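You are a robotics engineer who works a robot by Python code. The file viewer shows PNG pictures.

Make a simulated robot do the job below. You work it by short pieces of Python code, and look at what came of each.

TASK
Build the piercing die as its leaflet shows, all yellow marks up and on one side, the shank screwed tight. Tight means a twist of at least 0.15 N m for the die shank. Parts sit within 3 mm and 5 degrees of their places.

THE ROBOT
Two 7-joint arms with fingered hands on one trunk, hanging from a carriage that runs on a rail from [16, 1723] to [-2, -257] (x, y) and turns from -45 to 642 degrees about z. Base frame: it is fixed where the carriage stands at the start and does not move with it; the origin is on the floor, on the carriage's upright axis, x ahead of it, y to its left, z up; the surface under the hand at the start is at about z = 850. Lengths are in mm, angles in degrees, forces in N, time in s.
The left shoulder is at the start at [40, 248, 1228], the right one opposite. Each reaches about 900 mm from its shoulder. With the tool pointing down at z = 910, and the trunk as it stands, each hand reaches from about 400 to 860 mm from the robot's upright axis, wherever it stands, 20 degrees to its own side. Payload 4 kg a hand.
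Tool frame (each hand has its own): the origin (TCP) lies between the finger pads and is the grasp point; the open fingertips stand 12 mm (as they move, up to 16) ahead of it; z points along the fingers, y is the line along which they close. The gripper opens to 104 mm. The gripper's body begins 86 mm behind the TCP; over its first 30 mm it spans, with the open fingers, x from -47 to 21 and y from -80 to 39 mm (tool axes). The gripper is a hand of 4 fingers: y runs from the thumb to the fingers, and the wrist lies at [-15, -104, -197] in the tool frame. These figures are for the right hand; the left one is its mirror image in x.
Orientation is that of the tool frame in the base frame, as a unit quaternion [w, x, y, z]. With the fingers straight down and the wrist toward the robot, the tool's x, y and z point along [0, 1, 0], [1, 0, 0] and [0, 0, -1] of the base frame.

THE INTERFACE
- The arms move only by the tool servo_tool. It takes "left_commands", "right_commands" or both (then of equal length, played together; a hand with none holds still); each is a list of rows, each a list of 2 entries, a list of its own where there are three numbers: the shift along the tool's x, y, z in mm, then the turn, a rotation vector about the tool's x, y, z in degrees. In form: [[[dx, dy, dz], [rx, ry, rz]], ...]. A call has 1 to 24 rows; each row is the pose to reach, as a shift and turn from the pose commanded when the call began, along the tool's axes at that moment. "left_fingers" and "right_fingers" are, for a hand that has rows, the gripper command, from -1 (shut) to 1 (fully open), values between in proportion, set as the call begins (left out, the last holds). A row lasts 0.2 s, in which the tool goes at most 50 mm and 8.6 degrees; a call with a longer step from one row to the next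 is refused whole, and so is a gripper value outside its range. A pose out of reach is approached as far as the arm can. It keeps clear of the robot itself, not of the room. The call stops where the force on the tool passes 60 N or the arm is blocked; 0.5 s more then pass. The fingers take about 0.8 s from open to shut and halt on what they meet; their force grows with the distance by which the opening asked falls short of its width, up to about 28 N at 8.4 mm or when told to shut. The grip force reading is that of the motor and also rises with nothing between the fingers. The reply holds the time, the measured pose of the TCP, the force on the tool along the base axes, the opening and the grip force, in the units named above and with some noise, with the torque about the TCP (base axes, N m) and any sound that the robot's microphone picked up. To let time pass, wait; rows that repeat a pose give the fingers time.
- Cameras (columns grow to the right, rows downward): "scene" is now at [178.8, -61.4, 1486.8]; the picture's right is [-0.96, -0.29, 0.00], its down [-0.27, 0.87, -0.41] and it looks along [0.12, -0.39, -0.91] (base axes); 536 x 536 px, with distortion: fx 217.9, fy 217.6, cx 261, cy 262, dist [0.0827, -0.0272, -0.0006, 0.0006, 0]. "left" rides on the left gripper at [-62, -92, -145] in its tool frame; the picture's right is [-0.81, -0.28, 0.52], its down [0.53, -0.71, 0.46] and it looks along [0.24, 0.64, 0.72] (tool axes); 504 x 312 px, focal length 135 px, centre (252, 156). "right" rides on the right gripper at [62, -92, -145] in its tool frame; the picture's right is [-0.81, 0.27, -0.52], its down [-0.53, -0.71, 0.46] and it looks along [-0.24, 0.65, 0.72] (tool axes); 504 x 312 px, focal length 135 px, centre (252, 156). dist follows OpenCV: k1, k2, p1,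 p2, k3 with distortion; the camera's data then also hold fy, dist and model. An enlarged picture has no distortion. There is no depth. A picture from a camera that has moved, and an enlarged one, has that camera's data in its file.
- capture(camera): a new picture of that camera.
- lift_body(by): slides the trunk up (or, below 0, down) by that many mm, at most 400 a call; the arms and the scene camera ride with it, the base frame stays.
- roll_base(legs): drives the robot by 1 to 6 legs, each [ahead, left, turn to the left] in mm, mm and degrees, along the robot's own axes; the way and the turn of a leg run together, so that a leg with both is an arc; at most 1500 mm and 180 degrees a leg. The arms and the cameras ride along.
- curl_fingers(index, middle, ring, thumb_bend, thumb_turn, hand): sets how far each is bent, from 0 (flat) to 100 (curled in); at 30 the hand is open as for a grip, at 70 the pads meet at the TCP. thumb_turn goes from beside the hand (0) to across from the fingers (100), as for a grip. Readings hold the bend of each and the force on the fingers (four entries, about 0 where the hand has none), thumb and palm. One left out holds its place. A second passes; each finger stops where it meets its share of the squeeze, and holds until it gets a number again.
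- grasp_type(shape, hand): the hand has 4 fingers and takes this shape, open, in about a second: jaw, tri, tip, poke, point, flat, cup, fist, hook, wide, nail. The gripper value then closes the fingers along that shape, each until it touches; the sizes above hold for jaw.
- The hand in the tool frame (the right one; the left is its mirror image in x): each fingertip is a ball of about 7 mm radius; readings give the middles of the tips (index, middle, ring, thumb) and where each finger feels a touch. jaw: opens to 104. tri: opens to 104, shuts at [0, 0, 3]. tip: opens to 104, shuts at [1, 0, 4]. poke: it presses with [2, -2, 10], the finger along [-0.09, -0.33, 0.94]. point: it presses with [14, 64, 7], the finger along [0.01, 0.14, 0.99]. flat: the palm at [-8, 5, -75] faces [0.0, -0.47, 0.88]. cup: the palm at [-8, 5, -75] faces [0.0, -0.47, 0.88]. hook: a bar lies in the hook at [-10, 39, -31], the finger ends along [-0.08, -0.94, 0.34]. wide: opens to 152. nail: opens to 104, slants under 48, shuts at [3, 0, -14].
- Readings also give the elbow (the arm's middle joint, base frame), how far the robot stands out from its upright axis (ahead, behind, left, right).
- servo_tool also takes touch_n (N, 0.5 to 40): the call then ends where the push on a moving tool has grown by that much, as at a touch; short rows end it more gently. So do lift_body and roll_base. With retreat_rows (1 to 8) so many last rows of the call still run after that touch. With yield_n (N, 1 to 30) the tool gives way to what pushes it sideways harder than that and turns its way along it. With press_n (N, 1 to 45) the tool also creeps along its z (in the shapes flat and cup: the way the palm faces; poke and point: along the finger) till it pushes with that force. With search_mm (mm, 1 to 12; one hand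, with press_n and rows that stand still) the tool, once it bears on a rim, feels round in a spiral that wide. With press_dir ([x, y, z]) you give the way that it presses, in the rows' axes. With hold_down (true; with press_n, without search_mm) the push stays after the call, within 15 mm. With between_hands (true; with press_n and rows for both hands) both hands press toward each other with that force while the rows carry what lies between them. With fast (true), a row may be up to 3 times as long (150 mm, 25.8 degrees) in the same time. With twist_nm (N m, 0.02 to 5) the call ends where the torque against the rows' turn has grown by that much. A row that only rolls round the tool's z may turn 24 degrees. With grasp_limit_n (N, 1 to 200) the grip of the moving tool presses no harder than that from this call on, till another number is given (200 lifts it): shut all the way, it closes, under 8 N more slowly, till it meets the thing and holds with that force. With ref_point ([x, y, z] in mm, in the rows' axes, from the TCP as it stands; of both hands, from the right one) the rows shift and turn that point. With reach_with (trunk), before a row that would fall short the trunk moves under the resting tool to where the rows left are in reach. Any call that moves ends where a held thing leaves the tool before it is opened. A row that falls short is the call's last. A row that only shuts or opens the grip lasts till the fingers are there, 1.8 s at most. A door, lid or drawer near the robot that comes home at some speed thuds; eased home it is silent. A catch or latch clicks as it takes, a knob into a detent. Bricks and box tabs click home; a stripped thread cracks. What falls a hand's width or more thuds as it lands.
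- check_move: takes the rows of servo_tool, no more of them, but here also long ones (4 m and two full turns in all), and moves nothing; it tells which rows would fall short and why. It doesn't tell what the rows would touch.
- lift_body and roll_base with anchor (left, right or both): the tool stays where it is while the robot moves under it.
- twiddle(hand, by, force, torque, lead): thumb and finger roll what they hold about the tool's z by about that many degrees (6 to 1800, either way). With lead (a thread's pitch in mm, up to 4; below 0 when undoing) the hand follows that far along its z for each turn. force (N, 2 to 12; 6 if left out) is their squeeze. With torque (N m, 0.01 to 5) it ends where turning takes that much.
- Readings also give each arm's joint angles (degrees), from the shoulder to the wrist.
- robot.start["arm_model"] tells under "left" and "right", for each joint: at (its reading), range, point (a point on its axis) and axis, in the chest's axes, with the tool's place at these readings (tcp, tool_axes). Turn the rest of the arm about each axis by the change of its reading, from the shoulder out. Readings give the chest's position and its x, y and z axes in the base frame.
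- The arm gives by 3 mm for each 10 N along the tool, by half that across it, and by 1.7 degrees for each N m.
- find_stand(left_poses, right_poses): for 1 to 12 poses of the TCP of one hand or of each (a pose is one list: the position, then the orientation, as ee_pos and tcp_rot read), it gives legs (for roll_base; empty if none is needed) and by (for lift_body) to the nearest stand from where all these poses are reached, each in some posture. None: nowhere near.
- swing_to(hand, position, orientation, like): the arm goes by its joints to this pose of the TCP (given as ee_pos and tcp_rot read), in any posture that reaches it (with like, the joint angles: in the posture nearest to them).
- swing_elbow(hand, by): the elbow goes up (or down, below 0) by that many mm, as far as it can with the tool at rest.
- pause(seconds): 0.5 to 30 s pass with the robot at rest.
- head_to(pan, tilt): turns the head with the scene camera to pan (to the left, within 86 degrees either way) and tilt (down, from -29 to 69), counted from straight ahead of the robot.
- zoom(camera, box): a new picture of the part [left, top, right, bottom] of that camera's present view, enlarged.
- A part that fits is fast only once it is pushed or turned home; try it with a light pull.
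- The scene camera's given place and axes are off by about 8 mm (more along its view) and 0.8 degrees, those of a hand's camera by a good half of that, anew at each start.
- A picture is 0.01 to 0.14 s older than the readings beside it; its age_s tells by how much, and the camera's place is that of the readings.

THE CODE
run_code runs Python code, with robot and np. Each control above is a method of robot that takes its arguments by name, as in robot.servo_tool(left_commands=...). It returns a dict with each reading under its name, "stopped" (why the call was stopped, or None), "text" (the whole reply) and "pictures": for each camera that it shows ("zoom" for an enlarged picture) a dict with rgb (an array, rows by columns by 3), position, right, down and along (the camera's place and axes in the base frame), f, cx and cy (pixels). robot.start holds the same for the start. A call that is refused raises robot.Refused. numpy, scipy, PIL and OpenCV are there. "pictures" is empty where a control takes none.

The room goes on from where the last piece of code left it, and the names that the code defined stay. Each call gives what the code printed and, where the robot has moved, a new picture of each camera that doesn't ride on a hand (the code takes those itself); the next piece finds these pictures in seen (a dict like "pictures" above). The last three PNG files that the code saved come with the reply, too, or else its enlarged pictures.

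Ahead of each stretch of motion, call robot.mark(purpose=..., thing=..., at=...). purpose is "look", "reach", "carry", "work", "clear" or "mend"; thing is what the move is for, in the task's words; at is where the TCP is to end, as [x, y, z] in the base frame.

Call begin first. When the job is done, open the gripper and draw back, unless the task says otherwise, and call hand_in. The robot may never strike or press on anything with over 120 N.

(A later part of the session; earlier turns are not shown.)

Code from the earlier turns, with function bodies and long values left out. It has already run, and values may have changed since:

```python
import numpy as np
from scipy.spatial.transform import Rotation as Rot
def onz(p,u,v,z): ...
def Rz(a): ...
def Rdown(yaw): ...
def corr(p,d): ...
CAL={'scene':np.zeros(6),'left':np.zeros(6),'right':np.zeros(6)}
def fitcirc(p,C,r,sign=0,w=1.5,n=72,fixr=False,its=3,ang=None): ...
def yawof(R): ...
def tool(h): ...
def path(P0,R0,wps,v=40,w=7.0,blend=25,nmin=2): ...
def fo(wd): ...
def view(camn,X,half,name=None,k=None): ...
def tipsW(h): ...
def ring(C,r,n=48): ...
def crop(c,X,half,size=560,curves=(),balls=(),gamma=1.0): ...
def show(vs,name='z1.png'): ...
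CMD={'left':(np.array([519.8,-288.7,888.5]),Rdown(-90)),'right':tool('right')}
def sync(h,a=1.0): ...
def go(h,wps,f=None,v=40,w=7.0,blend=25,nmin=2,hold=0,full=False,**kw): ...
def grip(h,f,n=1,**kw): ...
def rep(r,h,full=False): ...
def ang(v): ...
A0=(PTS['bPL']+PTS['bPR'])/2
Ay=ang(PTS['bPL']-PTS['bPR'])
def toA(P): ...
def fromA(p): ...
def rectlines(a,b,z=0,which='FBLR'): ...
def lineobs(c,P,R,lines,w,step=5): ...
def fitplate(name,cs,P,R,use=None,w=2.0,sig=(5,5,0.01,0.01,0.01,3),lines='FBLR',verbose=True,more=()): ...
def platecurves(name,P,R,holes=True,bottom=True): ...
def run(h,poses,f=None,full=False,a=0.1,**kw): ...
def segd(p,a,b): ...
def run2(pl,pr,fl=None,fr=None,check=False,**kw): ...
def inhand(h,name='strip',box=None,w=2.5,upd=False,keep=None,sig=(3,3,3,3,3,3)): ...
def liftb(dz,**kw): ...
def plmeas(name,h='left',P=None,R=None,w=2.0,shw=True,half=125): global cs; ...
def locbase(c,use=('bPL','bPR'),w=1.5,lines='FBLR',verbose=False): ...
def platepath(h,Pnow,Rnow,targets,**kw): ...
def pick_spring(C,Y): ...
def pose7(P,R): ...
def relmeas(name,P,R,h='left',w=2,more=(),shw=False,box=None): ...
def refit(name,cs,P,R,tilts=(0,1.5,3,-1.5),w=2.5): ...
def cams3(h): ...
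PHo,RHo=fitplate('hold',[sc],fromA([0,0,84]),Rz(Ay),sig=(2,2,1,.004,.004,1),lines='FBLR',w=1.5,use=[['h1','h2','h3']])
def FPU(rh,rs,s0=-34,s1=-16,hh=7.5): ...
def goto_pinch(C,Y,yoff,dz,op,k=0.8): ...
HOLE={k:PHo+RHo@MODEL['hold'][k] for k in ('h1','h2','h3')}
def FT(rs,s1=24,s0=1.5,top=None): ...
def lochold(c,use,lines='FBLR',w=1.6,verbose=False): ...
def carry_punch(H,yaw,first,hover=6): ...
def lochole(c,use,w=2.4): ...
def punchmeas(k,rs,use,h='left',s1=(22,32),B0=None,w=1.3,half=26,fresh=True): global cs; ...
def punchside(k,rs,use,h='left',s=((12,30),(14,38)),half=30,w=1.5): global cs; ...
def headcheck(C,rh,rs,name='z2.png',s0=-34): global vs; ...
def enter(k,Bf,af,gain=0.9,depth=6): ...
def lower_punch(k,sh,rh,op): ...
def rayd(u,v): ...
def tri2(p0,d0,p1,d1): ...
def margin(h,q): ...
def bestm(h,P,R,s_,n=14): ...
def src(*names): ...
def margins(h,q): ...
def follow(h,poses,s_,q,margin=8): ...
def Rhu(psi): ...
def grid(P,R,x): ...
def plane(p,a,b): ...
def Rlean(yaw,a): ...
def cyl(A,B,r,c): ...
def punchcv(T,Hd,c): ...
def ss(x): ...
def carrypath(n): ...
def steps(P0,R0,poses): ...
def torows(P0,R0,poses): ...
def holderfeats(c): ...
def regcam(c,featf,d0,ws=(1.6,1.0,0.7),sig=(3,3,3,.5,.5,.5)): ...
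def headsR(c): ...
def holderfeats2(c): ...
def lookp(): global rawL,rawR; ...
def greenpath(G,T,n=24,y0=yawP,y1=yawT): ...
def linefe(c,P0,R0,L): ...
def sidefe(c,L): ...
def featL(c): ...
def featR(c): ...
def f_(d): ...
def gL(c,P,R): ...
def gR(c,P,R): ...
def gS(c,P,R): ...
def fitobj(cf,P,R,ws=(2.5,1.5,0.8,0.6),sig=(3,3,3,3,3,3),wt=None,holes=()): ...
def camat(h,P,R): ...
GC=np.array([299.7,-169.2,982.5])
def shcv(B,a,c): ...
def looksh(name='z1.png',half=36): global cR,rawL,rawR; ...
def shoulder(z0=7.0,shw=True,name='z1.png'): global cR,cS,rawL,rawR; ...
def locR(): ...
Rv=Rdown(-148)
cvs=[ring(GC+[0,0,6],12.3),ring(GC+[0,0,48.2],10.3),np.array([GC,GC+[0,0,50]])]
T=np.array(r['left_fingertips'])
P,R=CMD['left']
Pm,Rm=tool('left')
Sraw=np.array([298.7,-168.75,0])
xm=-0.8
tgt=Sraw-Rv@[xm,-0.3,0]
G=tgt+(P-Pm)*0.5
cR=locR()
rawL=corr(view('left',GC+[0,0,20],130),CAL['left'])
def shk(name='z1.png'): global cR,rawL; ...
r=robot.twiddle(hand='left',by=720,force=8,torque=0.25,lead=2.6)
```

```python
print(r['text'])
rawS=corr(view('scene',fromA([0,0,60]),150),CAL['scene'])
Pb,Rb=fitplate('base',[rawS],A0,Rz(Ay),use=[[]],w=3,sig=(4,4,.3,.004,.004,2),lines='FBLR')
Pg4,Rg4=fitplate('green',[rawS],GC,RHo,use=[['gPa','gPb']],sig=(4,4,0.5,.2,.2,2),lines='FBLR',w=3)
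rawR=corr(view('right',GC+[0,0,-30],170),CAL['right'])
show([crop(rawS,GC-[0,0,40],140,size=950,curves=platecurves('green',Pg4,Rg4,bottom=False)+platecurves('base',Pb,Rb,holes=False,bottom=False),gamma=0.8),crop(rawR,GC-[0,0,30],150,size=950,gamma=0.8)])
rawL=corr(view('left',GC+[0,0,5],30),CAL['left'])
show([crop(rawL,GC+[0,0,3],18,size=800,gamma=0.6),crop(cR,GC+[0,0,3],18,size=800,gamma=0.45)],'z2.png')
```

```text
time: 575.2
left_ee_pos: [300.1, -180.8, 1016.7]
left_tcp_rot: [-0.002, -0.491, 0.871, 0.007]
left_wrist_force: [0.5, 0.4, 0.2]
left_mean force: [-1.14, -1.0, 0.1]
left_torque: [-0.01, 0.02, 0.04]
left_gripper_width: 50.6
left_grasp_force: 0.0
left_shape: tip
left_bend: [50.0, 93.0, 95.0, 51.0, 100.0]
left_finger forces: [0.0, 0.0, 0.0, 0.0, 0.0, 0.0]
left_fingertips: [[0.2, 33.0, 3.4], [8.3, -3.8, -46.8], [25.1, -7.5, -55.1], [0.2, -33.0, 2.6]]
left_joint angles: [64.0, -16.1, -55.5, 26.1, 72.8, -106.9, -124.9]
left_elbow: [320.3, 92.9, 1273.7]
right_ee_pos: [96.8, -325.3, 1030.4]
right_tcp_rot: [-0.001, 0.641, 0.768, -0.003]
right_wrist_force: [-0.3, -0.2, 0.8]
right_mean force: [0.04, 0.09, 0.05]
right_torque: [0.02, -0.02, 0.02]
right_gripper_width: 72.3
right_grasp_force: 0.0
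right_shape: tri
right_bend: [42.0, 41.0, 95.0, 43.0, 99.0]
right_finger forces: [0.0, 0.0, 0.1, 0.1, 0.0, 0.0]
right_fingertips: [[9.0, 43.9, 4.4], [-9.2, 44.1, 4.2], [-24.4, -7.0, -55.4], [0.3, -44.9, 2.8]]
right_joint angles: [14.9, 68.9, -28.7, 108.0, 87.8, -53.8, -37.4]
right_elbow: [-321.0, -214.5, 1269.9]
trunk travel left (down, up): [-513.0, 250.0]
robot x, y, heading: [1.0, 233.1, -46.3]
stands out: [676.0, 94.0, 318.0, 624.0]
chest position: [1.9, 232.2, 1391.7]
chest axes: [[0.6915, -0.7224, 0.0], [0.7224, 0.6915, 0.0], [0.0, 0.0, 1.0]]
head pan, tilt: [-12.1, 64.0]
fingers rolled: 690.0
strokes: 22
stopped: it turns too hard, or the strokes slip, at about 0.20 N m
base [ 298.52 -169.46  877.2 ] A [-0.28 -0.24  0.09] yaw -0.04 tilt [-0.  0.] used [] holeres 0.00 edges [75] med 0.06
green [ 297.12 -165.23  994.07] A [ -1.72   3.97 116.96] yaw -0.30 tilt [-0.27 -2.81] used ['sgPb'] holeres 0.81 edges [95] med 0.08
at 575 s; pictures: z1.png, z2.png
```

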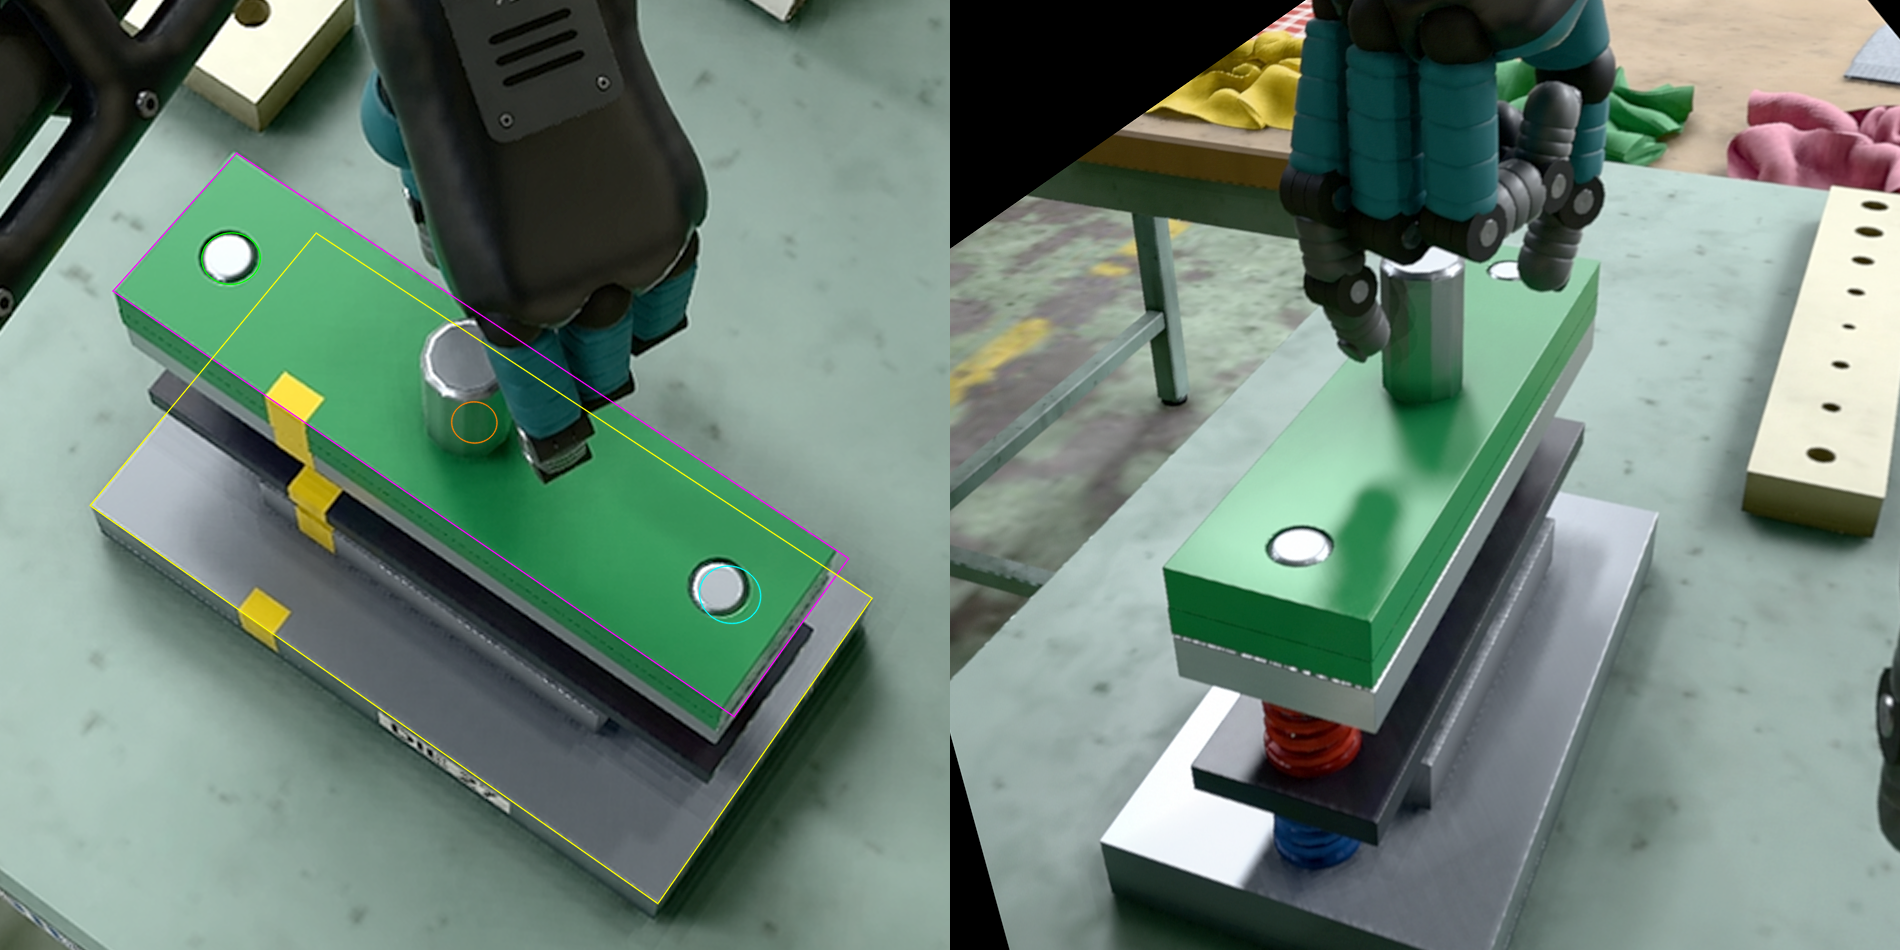

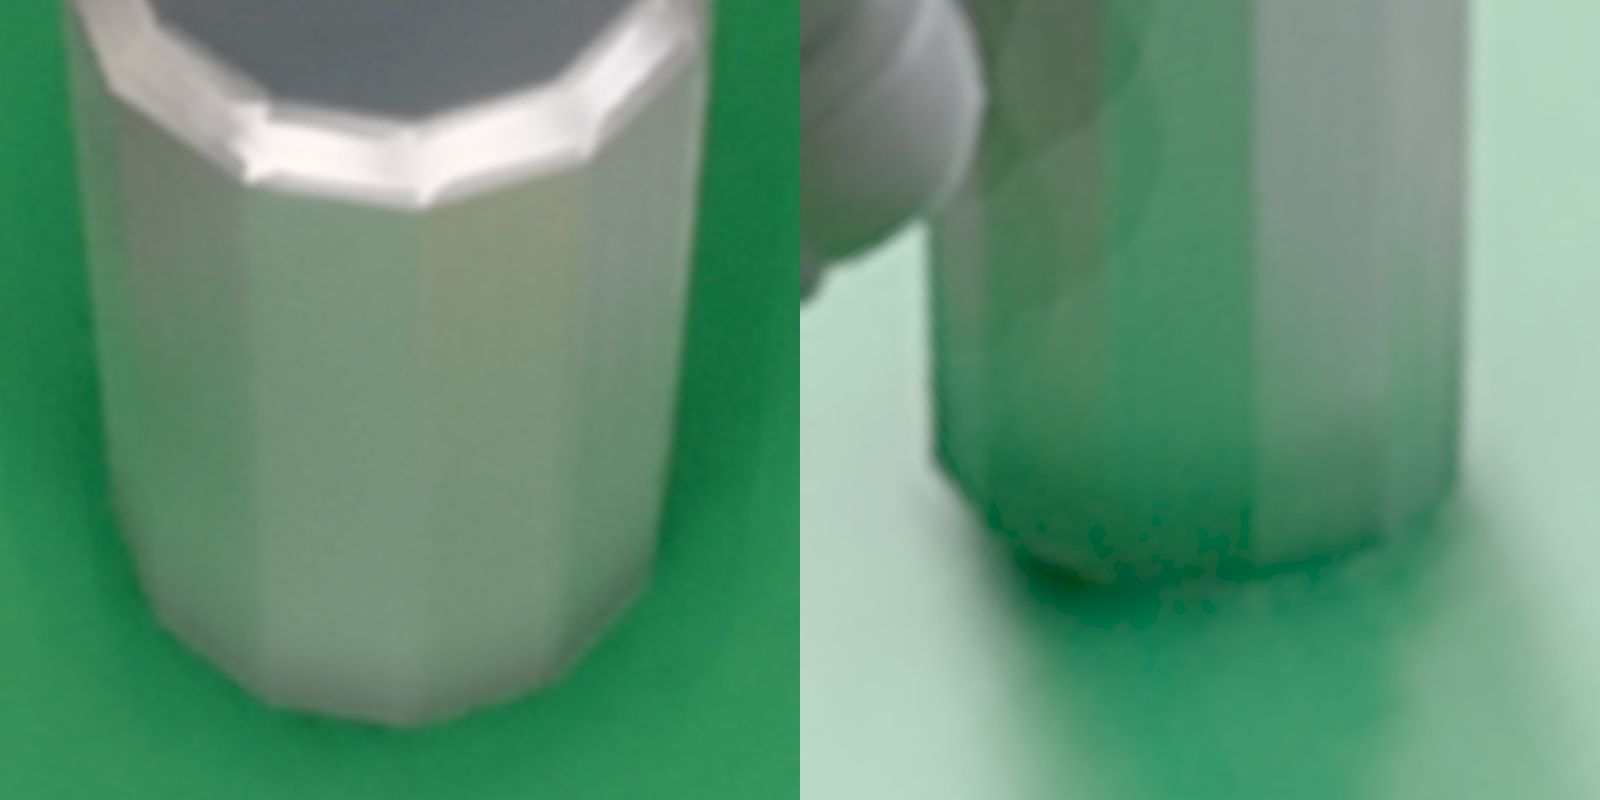

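```python
P,R=CMD['left'];Hs=np.array([298.9,-168.7,1048.])
robot.mark(purpose='reach',thing='die shank (three-finger grip to tighten it)',at=[298.9,-168.7,1012.5])
wps=[(P+[0,2,18],Rdown(152)),(np.array([299.3,-172.5,1047.]),Rdown(170)),(Hs,Rdown(-135)),(Hs,Rdown(-80))]
pl=path(P,R,wps,v=16,w=8.2,blend=8);print(len(pl),steps(P,R,pl))
tx=robot.check_move(left_commands=torows(P,R,pl))['text'];print(tx);assert tx.startswith('every')
r=run('left',pl,full=True,a=0.3)
r=robot.grasp_type(shape='tri',hand='left');rep(r,'left',True)
rawL=corr(view('left',GC+[0,0,20],130),CAL['left'])
Pg5,Rg5=fitplate('green',[rawL],GC+[-1,0.3,0],RHo,use=[['gPa','gPb']],sig=(2,2,1,.1,.1,.5),lines='FBLR',w=1.5)
cR=locR()
show([crop(rawL,GC+[0,0,20],60,size=900,gamma=0.9,curves=platecurves('green',Pg5,Rg5,bottom=False)+[ring(Pg5+[0,0,41.3],10.3),ring(Pg5,12.3)]),crop(cR,GC+[0,0,25],50,size=900,gamma=0.8,curves=[ring(GC+[0,0,41.3],10.3),ring(GC,12.3)])])
```

```text
19 (array([ 6., 11.,  7.,  6.,  2.,  1.,  1.,  1.,  1.,  1.,  1.,  0.,  0.,  0.,  0.,  0.,  0.,  0.,  0.]), array([1. , 3.1, 7.3, 8. , 8. , 8. , 8. , 8. , 8. , 8. , 8. , 8. , 8. , 8. , 8. , 8. , 8. , 5.8, 2.2]))
every row is in reach
left fingertips at the last pose, as now bent (base frame): [[304.0, -201.0, 1044.0], [307.0, -163.0, 1095.0], [322.0, -158.0, 1103.0], [293.0, -136.0, 1045.0]]
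t579.7 left [ 298.3 -168.7 1050.5] yaw -79.8 tilt [-0.26  0.32] F [-1.0, -0.1, -0.3] T [0.02, -0.03, -0.03] w 50.6 g 0.1 ff [0.0, 0.1, 0.0, 0.1, 0.1, 0.0] | stop: None
   tips [[0.9, 32.3, 3.6], [8.3, -3.8, -46.8], [25.1, -7.5, -55.1], [0.2, -33.0, 2.6]] q [36.7, 13.3, -55.4, 102.9, 22.4, -78.4, 28.0] chest [0.9, 231.9, 1390.6]
   err [-0.6  0.   2.5]
t580.6 left [ 298.2 -168.9 1050.5] yaw -79.9 tilt [-0.25  0.21] F [-0.5, -0.4, 0.2] T [0.01, -0.03, 0.06] w 101.3 g 0.1 ff [0.0, 0.0, 0.0, 0.0, 0.0, 0.1] | stop: None
   tips [[-8.3, 57.4, 4.0], [8.6, 54.7, 4.2], [25.1, -7.5, -55.1], [0.3, -59.4, 1.8]] q [36.7, 13.3, -55.4, 102.9, 22.4, -78.4, 28.0] chest [0.9, 231.8, 1390.6]
green [ 297.3  -169.51  982.  ] A [ -1.5   -0.3  104.89] yaw -0.38 tilt [0.06 0.07] used [] holeres 0.00 edges [74] med 0.05
right cam offset [1.98 1.31 1.51]
at 581 s; pictures: scene, z1.png
```

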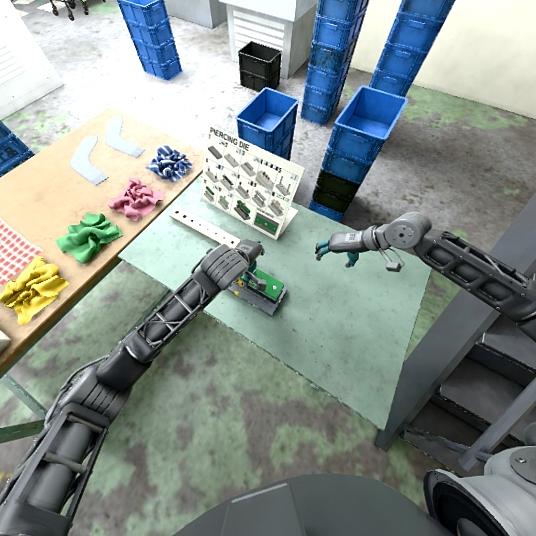

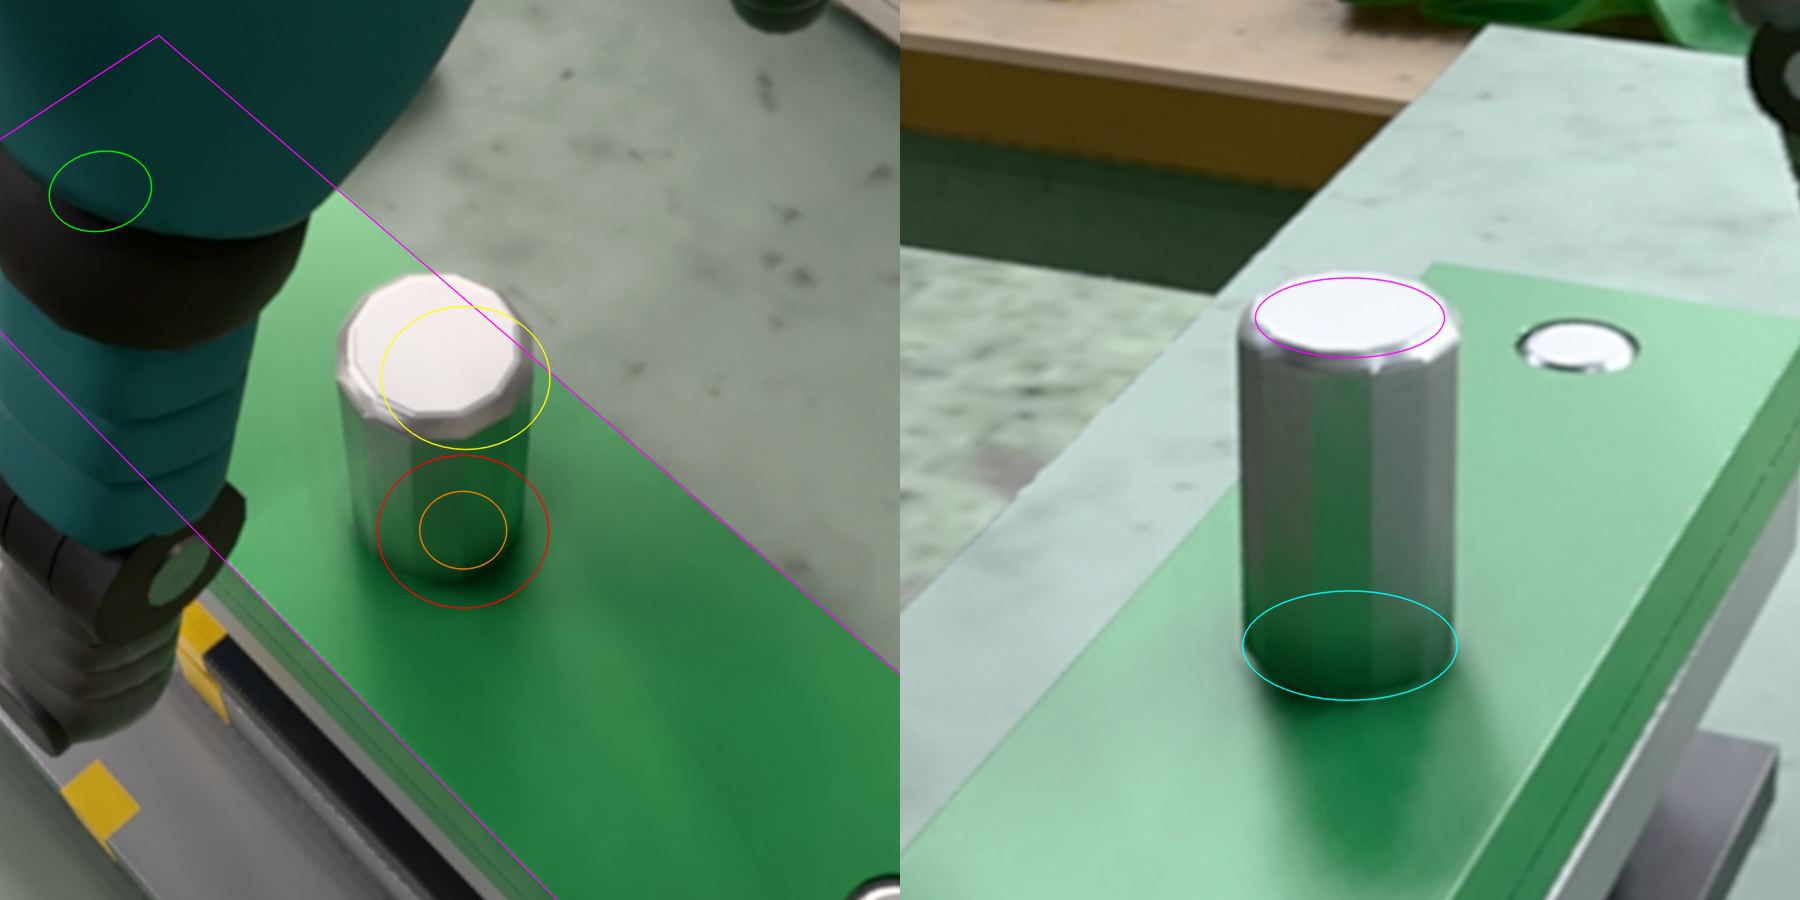

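```python
vv=crop(rawL,GC+[0,0,20],60,size=900);print('top centre raw left',onz(vv,434,344,1023.8))
rawS=corr(view('scene',fromA([0,0,60]),150),CAL['scene']);cS=locbase(rawS,use=[],verbose=True)
for dx in (0,2.5,4):
    C,r_,e=fitcirc(cS,HOLE['gPa']+[dx,0,0],8.25,1,w=1.2);print('scene gPa',dx,toA(C),r_,e)
rawR=corr(view('right',GC+[0,0,-45],185),CAL['right'])
def featB(c): return linefe(c,A0,Rz(Ay),[((-110,55,0),(-110,-55,0),(-1,0,0),16),((100,-60,0),(-100,-60,0),(0,-1,0),20),((110,-58,0),(110,-42,0),(1,0,0),6),((-105,60,0),(-75,60,0),(0,1,0),6)])
cRb,dRb=regcam(rawR,featB,[-0.3,-1.4,-0.9,0,0,0],ws=(2.5,1.2,0.7),sig=(2,2,2,.2,.2,.2))
Pg6,Rg6=fitplate('green',[cRb],GC+[2,0,0],RHo,use=[['gPa']],sig=(3,3,0.5,.1,.1,.5),lines='FBLR',w=2.0)
nomG=fromA([0,0,982.5-A0[2]]);nomS=fromA([0,0,915-A0[2]]);nomH=fromA([0,0,960.6-A0[2]])
cv=platecurves('green',nomG,Rz(Ay),bottom=False)+platecurves('base',A0,Rz(Ay),holes=False,bottom=False)+platecurves('strip',nomS,Rz(Ay),holes=False,bottom=False)
show([crop(cS,GC-[0,0,40],135,size=980,curves=cv,gamma=0.8),crop(cRb,GC-[20,0,45],125,size=980,gamma=0.8,curves=cv)])
```

```text
top centre raw left [ 303.12 -169.8  1023.8 ]
base [ 298.9  -169.6   877.21] A [ 0.1  -0.38  0.1 ] yaw -0.04 tilt [-0.  0.] used [] holeres 0.00 edges [71] med 0.09
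scene gPa 0 [-83.71  -0.3  105.39] 8.100460066572147 0.13461182326342325
scene gPa 2.5 [-81.49   0.92 105.39] 8.532631037269397 0.05055821327890442
scene gPa 4 [-81.49   0.92 105.39] 8.534371842581182 0.05041355681025017
cam shift [ 0.78 -0.64 -0.31  0.05  0.12 -0.06] res [0.03, -0.02, 0.03, 0.0]
green [ 302.45 -168.6   982.99] A [  3.64   0.66 105.88] yaw -0.37 tilt [ 0.02 -0.05] used ['rgPa'] holeres 0.06 edges [95] med 0.04
at 581 s; pictures: z1.png
```

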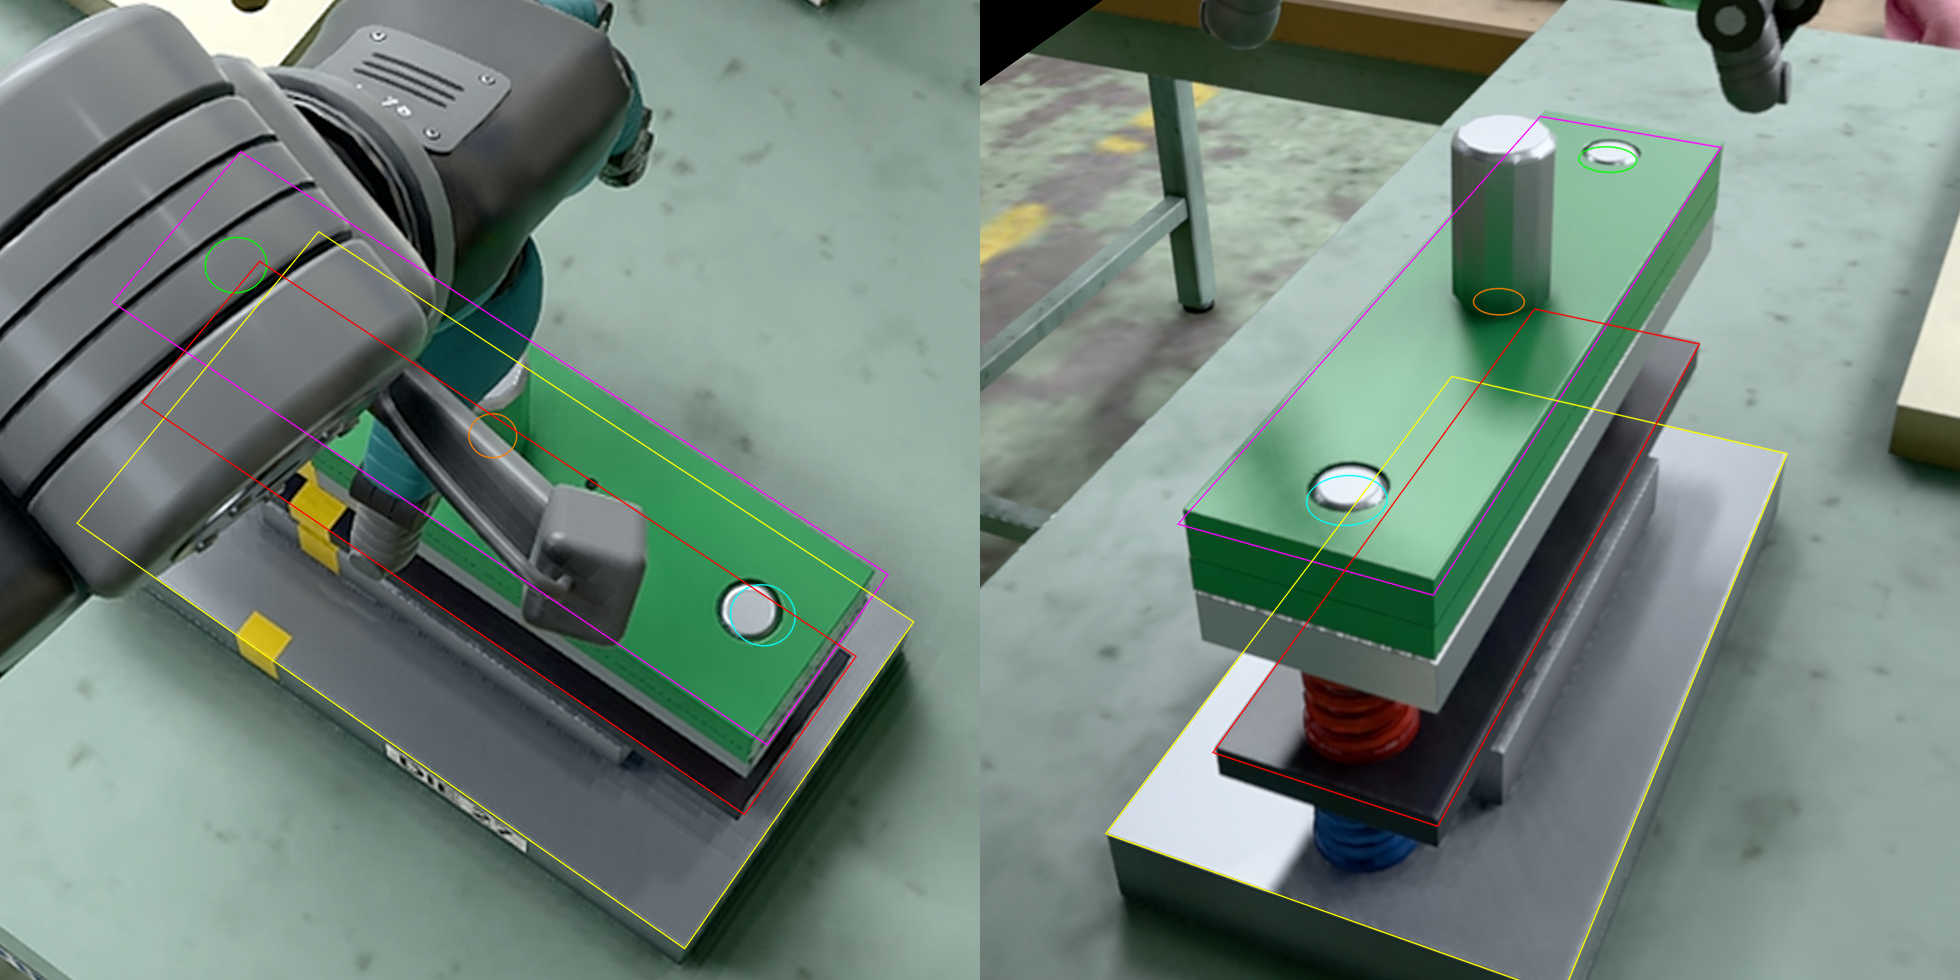

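```python
P,R=CMD['left'];print(P,yawof(R))
G=np.array([302.1,-168.8,1012.0])-Rdown(-80)@[0,0.5,0]
robot.mark(purpose='reach',thing='die shank (three-finger grip to tighten it)',at=[float(v) for v in G])
r=go('left',[(np.r_[G[:2],1036.],Rdown(-80)),(G,None)],f=fo(44),v=10,blend=6,a=0,touch_n=2.5,full=True)
rawL=corr(view('left',GC+[0,0,25],60),CAL['left']);Pt,Rt=tool('left')
vv=crop(rawL,GC+[2.5,0,35],40,size=900,gamma=0.9,balls=tipsW('left')[[0,1,3]],curves=[ring(np.array([302.1,-168.8,1023.8]),10.3),ring(np.array([302.1,-168.8,982.5]),12.3)])
show([vv])
```

```text
[ 298.72 -168.7  1048.75] -79.93631164418875
t582.5 left [ 302.8 -168.1 1012.2] yaw -79.9 tilt [-0.25  0.21] F [0.9, 0.1, -0.1] T [-0.01, 0.0, 0.0] w 44.0 g 0.1 ff [0.0, 0.0, 0.0, 0.0, 0.0, 0.0] | stop: None
   tips [[-9.6, 28.8, 3.9], [8.4, 29.6, 4.6], [25.1, -7.5, -55.1], [0.4, -30.5, 3.0]] q [34.3, 14.0, -56.5, 99.8, 20.7, -73.3, 27.3] chest [0.9, 231.9, 1390.6]
   err [0.79 0.21 0.2 ]
at 583 s; pictures: scene, z1.png
```

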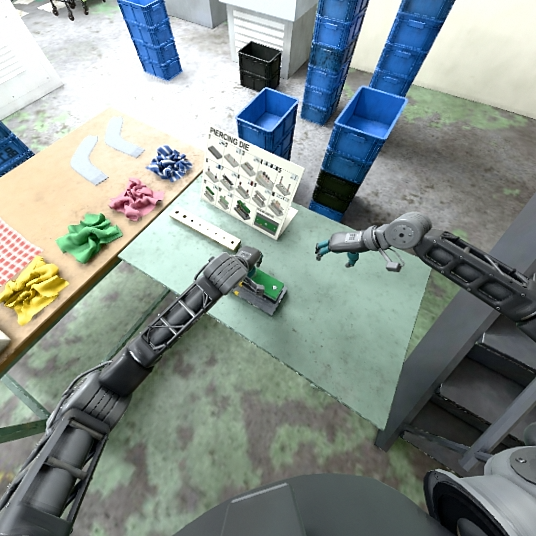

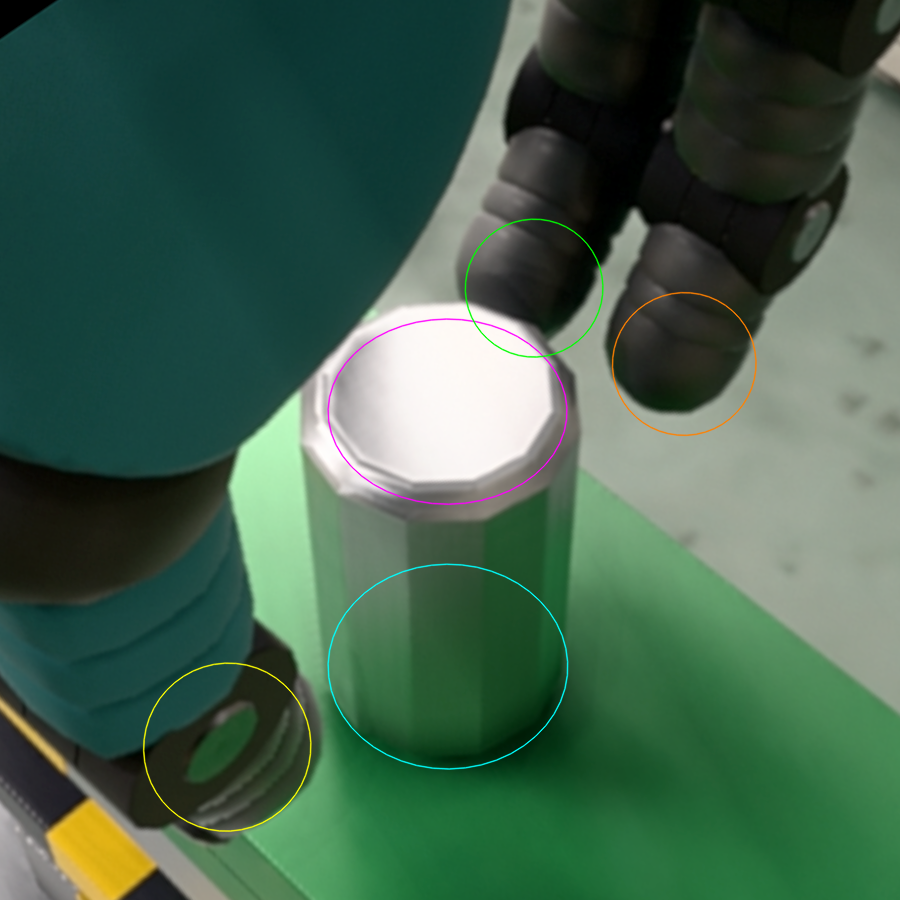

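```python
r=grip('left',-1,grasp_limit_n=24)
ff=r['left_finger forces']
if min(ff[0],ff[1])<9 or ff[4]<18: r=grip('left',-1)
def facets(name='z1.png'):
    global cR
    cR=locR();v=crop(cR,GC+[0,0,10],18,size=700,gamma=0.7);return v
v0=facets();T0=np.array(r['left_torque'])
robot.mark(purpose='work',thing='die shank (tighten it)',at=[float(v) for v in CMD['left'][0]])
P,R=CMD['left']
rows=[(P,R@Rot.from_euler('z',2.0*(i+1),degrees=True).as_matrix()) for i in range(24)]
r=run('left',rows,a=0,full=True,twist_nm=0.27)
print(r['text'][-300:]);print('torque before',T0,'after',r['left_torque'])
show([v0,facets()])
```

```text
t584.5 left [ 302.5 -167.9 1012.6] yaw -79.9 tilt [-0.25  0.21] F [-0.7, 1.5, 1.3] T [0.02, 0.03, -0.04] w 17.9 g 17.1 ff [6.4, 7.5, 0.0, 0.0, 14.7, 0.0] | stop: None
   > left_touch: [[-5.3, 12.2, 3.9], [6.8, 10.6, 3.7], -, [0.3, -10.8, 2.9]]
   tips [[-7.8, 15.5, 3.9], [8.3, 14.4, 3.5], [24.6, -6.0, -60.6], [0.2, -15.8, 2.6]] q [34.3, 14.0, -56.5, 99.9, 20.7, -73.3, 27.3] chest [0.9, 231.9, 1390.6]
   err [0.49 0.41 0.6 ]
t584.9 left [ 302.7 -167.8 1012.4] yaw -79.9 tilt [-0.25  0.21] F [-0.9, 0.2, -0.4] T [0.0, -0.01, 0.02] w 18.2 g 17.0 ff [6.2, 7.5, 0.0, 0.0, 15.4, 0.0] | stop: None
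   > left_touch: [[-6.1, 11.7, 2.3], [7.2, 11.0, 4.0], -, [0.2, -10.5, 3.3]]
   tips [[-8.6, 15.6, 2.6], [8.3, 14.4, 3.5], [25.2, -7.4, -63.2], [0.2, -15.8, 2.6]] q [34.3, 14.0, -56.5, 99.9, 20.7, -73.3, 27.3] chest [0.9, 231.9, 1390.6]
   err [0.69 0.51 0.4 ]
right cam offset [1.84 1.15 1.68]
t589.8 left [ 303.  -168.9 1012.2] yaw -103.3 tilt [ 0.09 -0.24] F [0.7, 0.4, 0.3] T [-0.05, -0.03, 0.26] w 16.0 g 23.9 ff [10.3, 16.1, 0.1, 0.0, 21.6, 0.0] | stop: stopped in row 13 (left hand): the torque grew by the amount asked; the commanded pose is now the measured one
   > left_touch: [[-6.9, 13.3, 3.5], [6.2, 11.2, 6.6], -, [-0.1, -10.5, 2.9]]
   > stopped in row 13 (left hand): the torque grew by the amount asked; the commanded pose is now the measured one
   tips [[-8.6, 15.6, 2.6], [10.2, 13.6, 3.5], [25.7, -4.3, -66.0], [0.2, -15.8, 2.6]] q [38.7, 17.6, -57.3, 96.2, 41.2, -65.4, 1.1] chest [1.0, 231.9, 1390.6]
   (resync, err [ 0.99 -0.59  0.2 ] )
tands out: [552.0, 94.0, 397.0, 624.0]
chest position: [1.0, 231.9, 1390.6]
chest axes: [[0.6914, -0.7224, 0.0001], [0.7224, 0.6914, 0.0], [-0.0001, 0.0, 1.0]]
head pan, tilt: [-12.1, 64.0]
stopped in row 13 (left hand): the torque grew by the amount asked; the commanded pose is now the measured one
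torque before [ 0.   -0.01  0.02] after [-0.05, -0.03, 0.26]
right cam offset [1.41 0.97 1.52]
at 590 s; pictures: scene, z1.png
```

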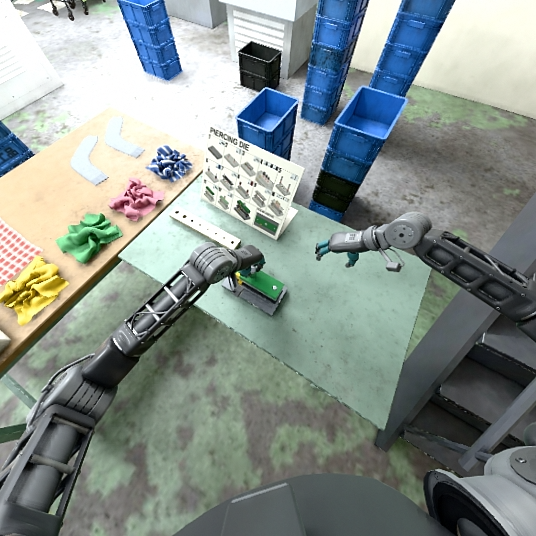

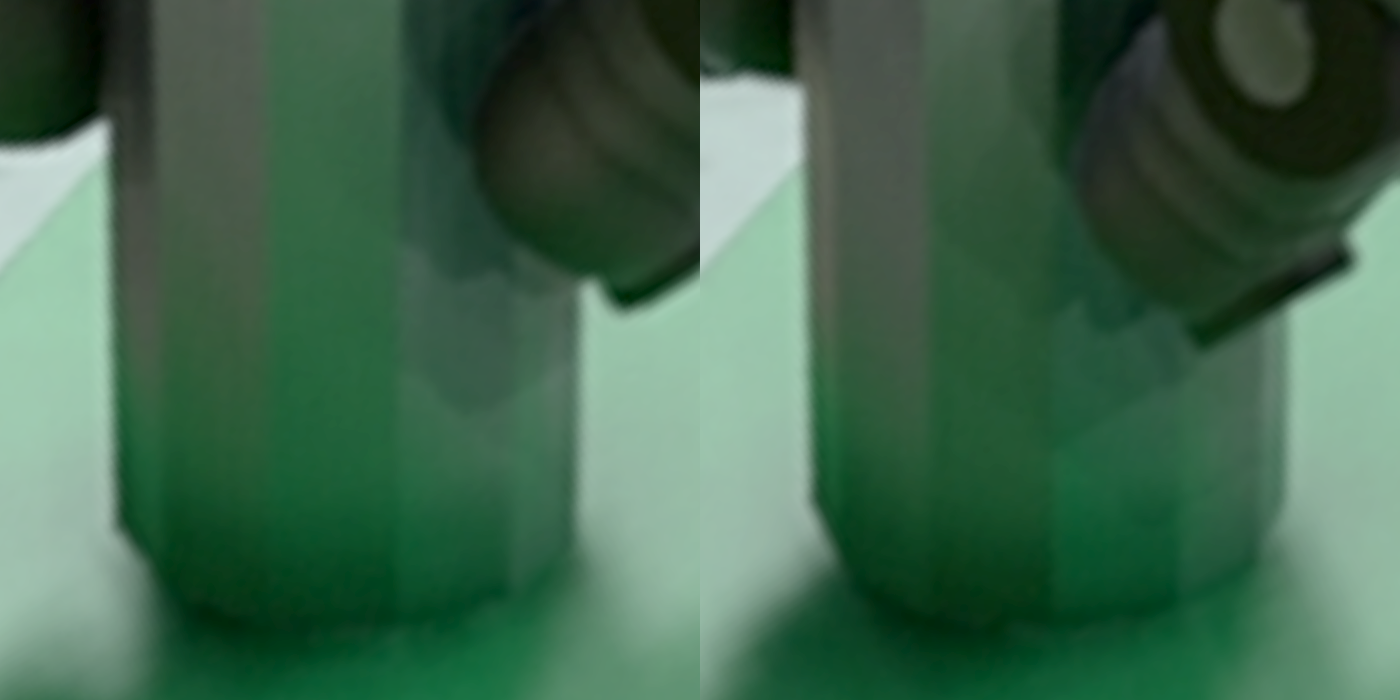

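```python
def stackmeas(shw=True,g0=(2,0,0),scene=True):
    global cRb,dRb,cS,Pg6,Rg6
    rawR=corr(view('right',GC+[0,0,-45],185),CAL['right'])
    cRb,dRb=regcam(rawR,featB,dRb,ws=(2.0,1.2,0.7),sig=(2,2,2,.2,.2,.2))
    best_=None
    for dx in (-1.5,0,1.5,3):
        P_,R_=fitplate('green',[cRb],nomG+[dx,0,0.3],Rz(Ay),use=[['gPa']],sig=(3,3,0.5,.1,.1,1.5),lines='FBLR',w=2.0,verbose=False)
        sc=len(lineobs(cRb,P_,R_,rectlines(105,28),0.5)[0])+8*(fitcirc(cRb,P_+R_@[-85,0,0],8.25,1,w=0.8)[2]<0.12)
        if best_ is None or sc>best_[0]: best_=(sc,P_,R_)
    Pg6,Rg6=fitplate('green',[cRb],best_[1],best_[2],use=[['gPa']],sig=(3,3,0.5,.1,.1,1.5),lines='FBLR',w=1.2)
    cs_=[cRb]
    if scene:
        cS=locbase(corr(view('scene',fromA([0,0,60]),150),CAL['scene']),use=[],verbose=True);cs_=[cS,cRb]
        for k,sx in (('gPa',-85),('gPb',85)):
            C,r_,e=fitcirc(cS,Pg6+Rg6@[sx,0,0],8.25,1,w=1.2);print('  scene',k,(toA(C)-[sx,0,0]).round(2),round(r_,2),round(e,2))
    cv=platecurves('green',nomG,Rz(Ay),bottom=False)+platecurves('base',A0,Rz(Ay),holes=False,bottom=False)+platecurves('strip',nomS,Rz(Ay),holes=False,bottom=False)
    if shw: show([crop(c,GC-[10,0,42],130,size=960,curves=cv,gamma=0.8) for c in cs_])
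stackmeas()
```

```text
cam shift [ 0.79 -0.65 -0.29  0.05  0.12 -0.06] res [0.02, -0.02, 0.0, -0.03]
green [ 301.73 -169.    983.15] A [  2.92   0.25 106.04] yaw -0.91 tilt [ 0.06 -0.04] used ['rgPa'] holeres 0.08 edges [91] med 0.04
base [ 298.54 -169.58  877.01] A [-0.26 -0.36 -0.1 ] yaw -0.05 tilt [ 0. -0.] used [] holeres 0.00 edges [76] med 0.05
  scene gPa [  2.95   1.47 106.12] 8.52 0.05
  scene gPb [  2.67  -1.21 105.95] 7.8 0.28
at 590 s; pictures: z1.png
```

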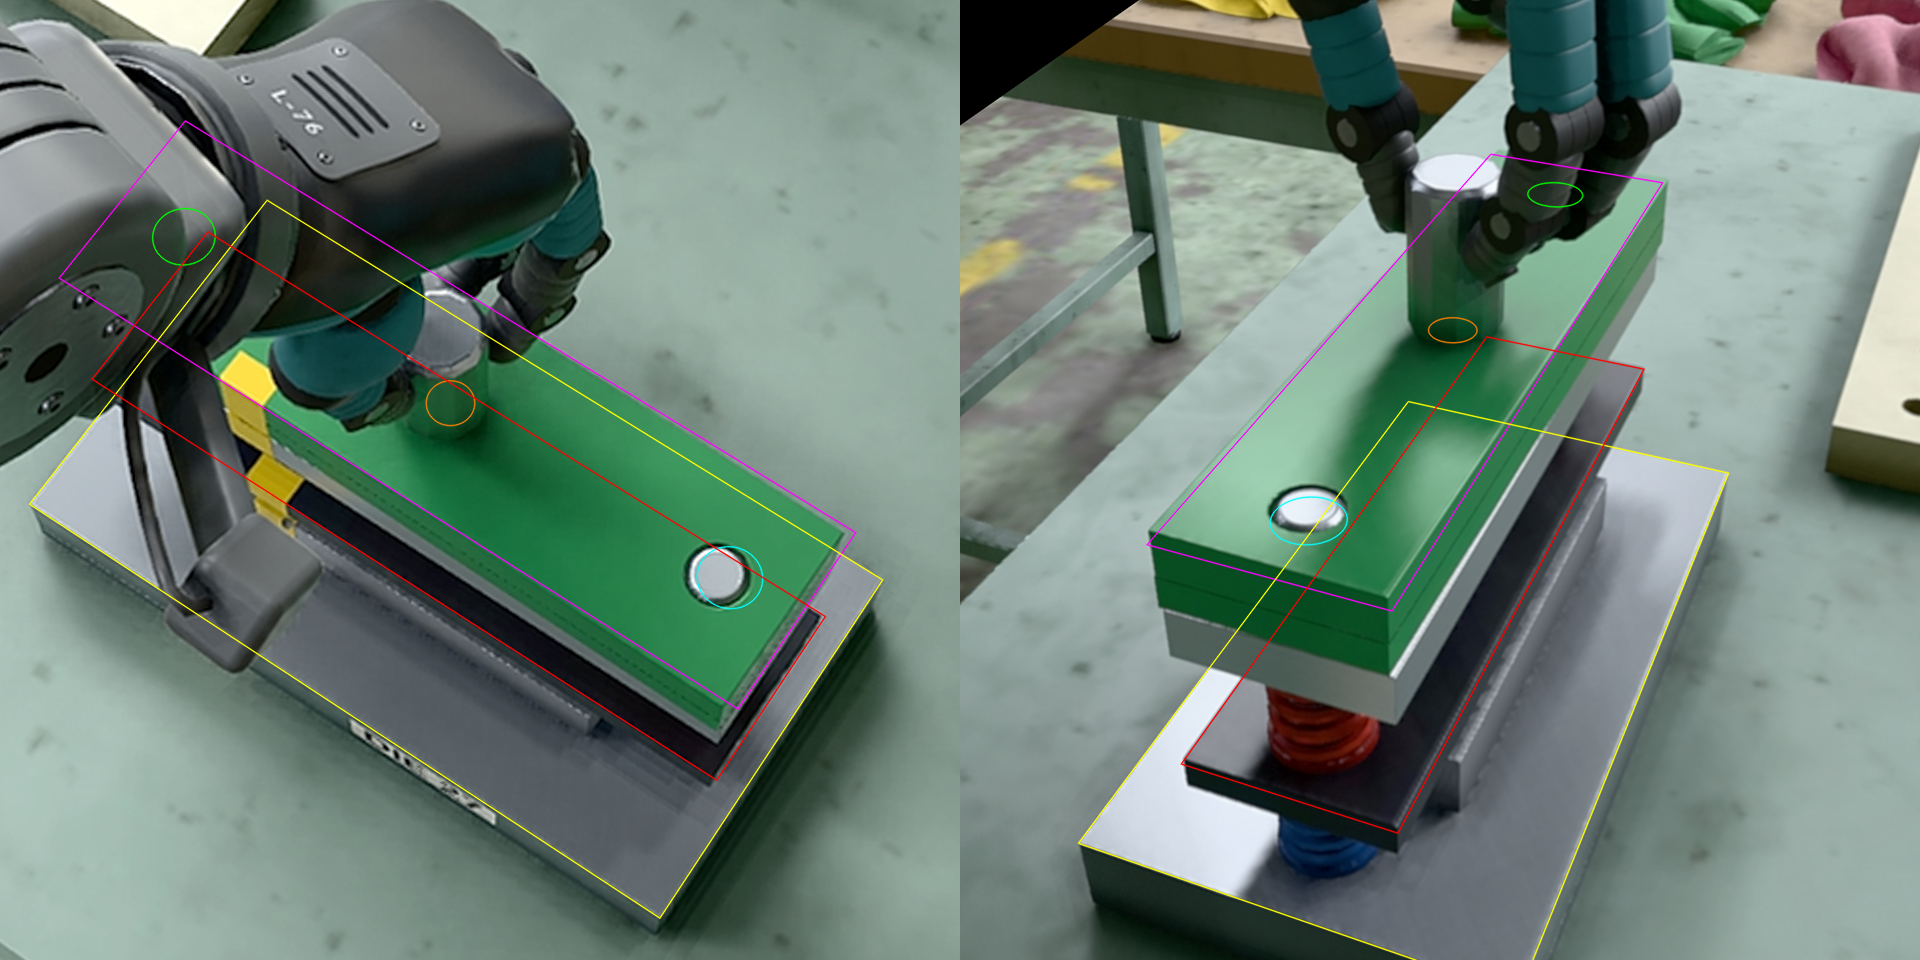

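```python
P,R=CMD['left']
robot.mark(purpose='mend',thing='green top plate (draw it back to the middle by the shank)',at=[float(v) for v in P+[-3.4,-0.1,0]])
n=6
rows=[(P+np.array([-3.4,-0.1,0])*(i+1)/n,R@Rot.from_euler('z',-6.0*(i+1)/n,degrees=True).as_matrix()) for i in range(n)]
r=run('left',rows,a=0,full=True,touch_n=10)
stackmeas()
```

```text
t591.2 left [ 301.2 -168.6 1013.2] yaw -97.8 tilt [ 0.21 -0.36] F [3.4, 0.0, 1.9] T [-0.11, -0.08, 0.24] w 15.9 g 24.0 ff [9.1, 18.4, 0.1, 0.0, 21.6, 0.0] | stop: None
   > left_touch: [[-7.4, 11.0, 2.3], [7.2, 11.3, 6.3], -, [2.2, -11.0, 3.0]]
   tips [[-9.1, 15.2, 2.6], [10.2, 13.6, 3.5], [25.7, -4.3, -66.0], [2.8, -16.1, 3.8]] q [37.4, 16.9, -57.1, 97.6, 35.6, -66.8, 8.1] chest [1.4, 231.7, 1390.7]
   err [1.6 0.4 1. ]
cam shift [ 1.12 -0.75 -1.13  0.01  0.09 -0.05] res [0.0, -0.01, 0.03, 0.02]
green [ 301.68 -168.99  983.12] A [  2.88   0.26 106.01] yaw -0.93 tilt [ 0.09 -0.01] used ['rgPa'] holeres 0.07 edges [91] med 0.07
base [ 298.34 -169.26  877.77] A [-0.46 -0.05  0.65] yaw -0.04 tilt [-0.  0.] used [] holeres 0.00 edges [74] med 0.08
  scene gPa [  2.91   1.53 106.14] 8.55 0.05
  scene gPb [  2.66  -2.25 105.88] 8.1 0.18
at 591 s; pictures: scene, z1.png
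```

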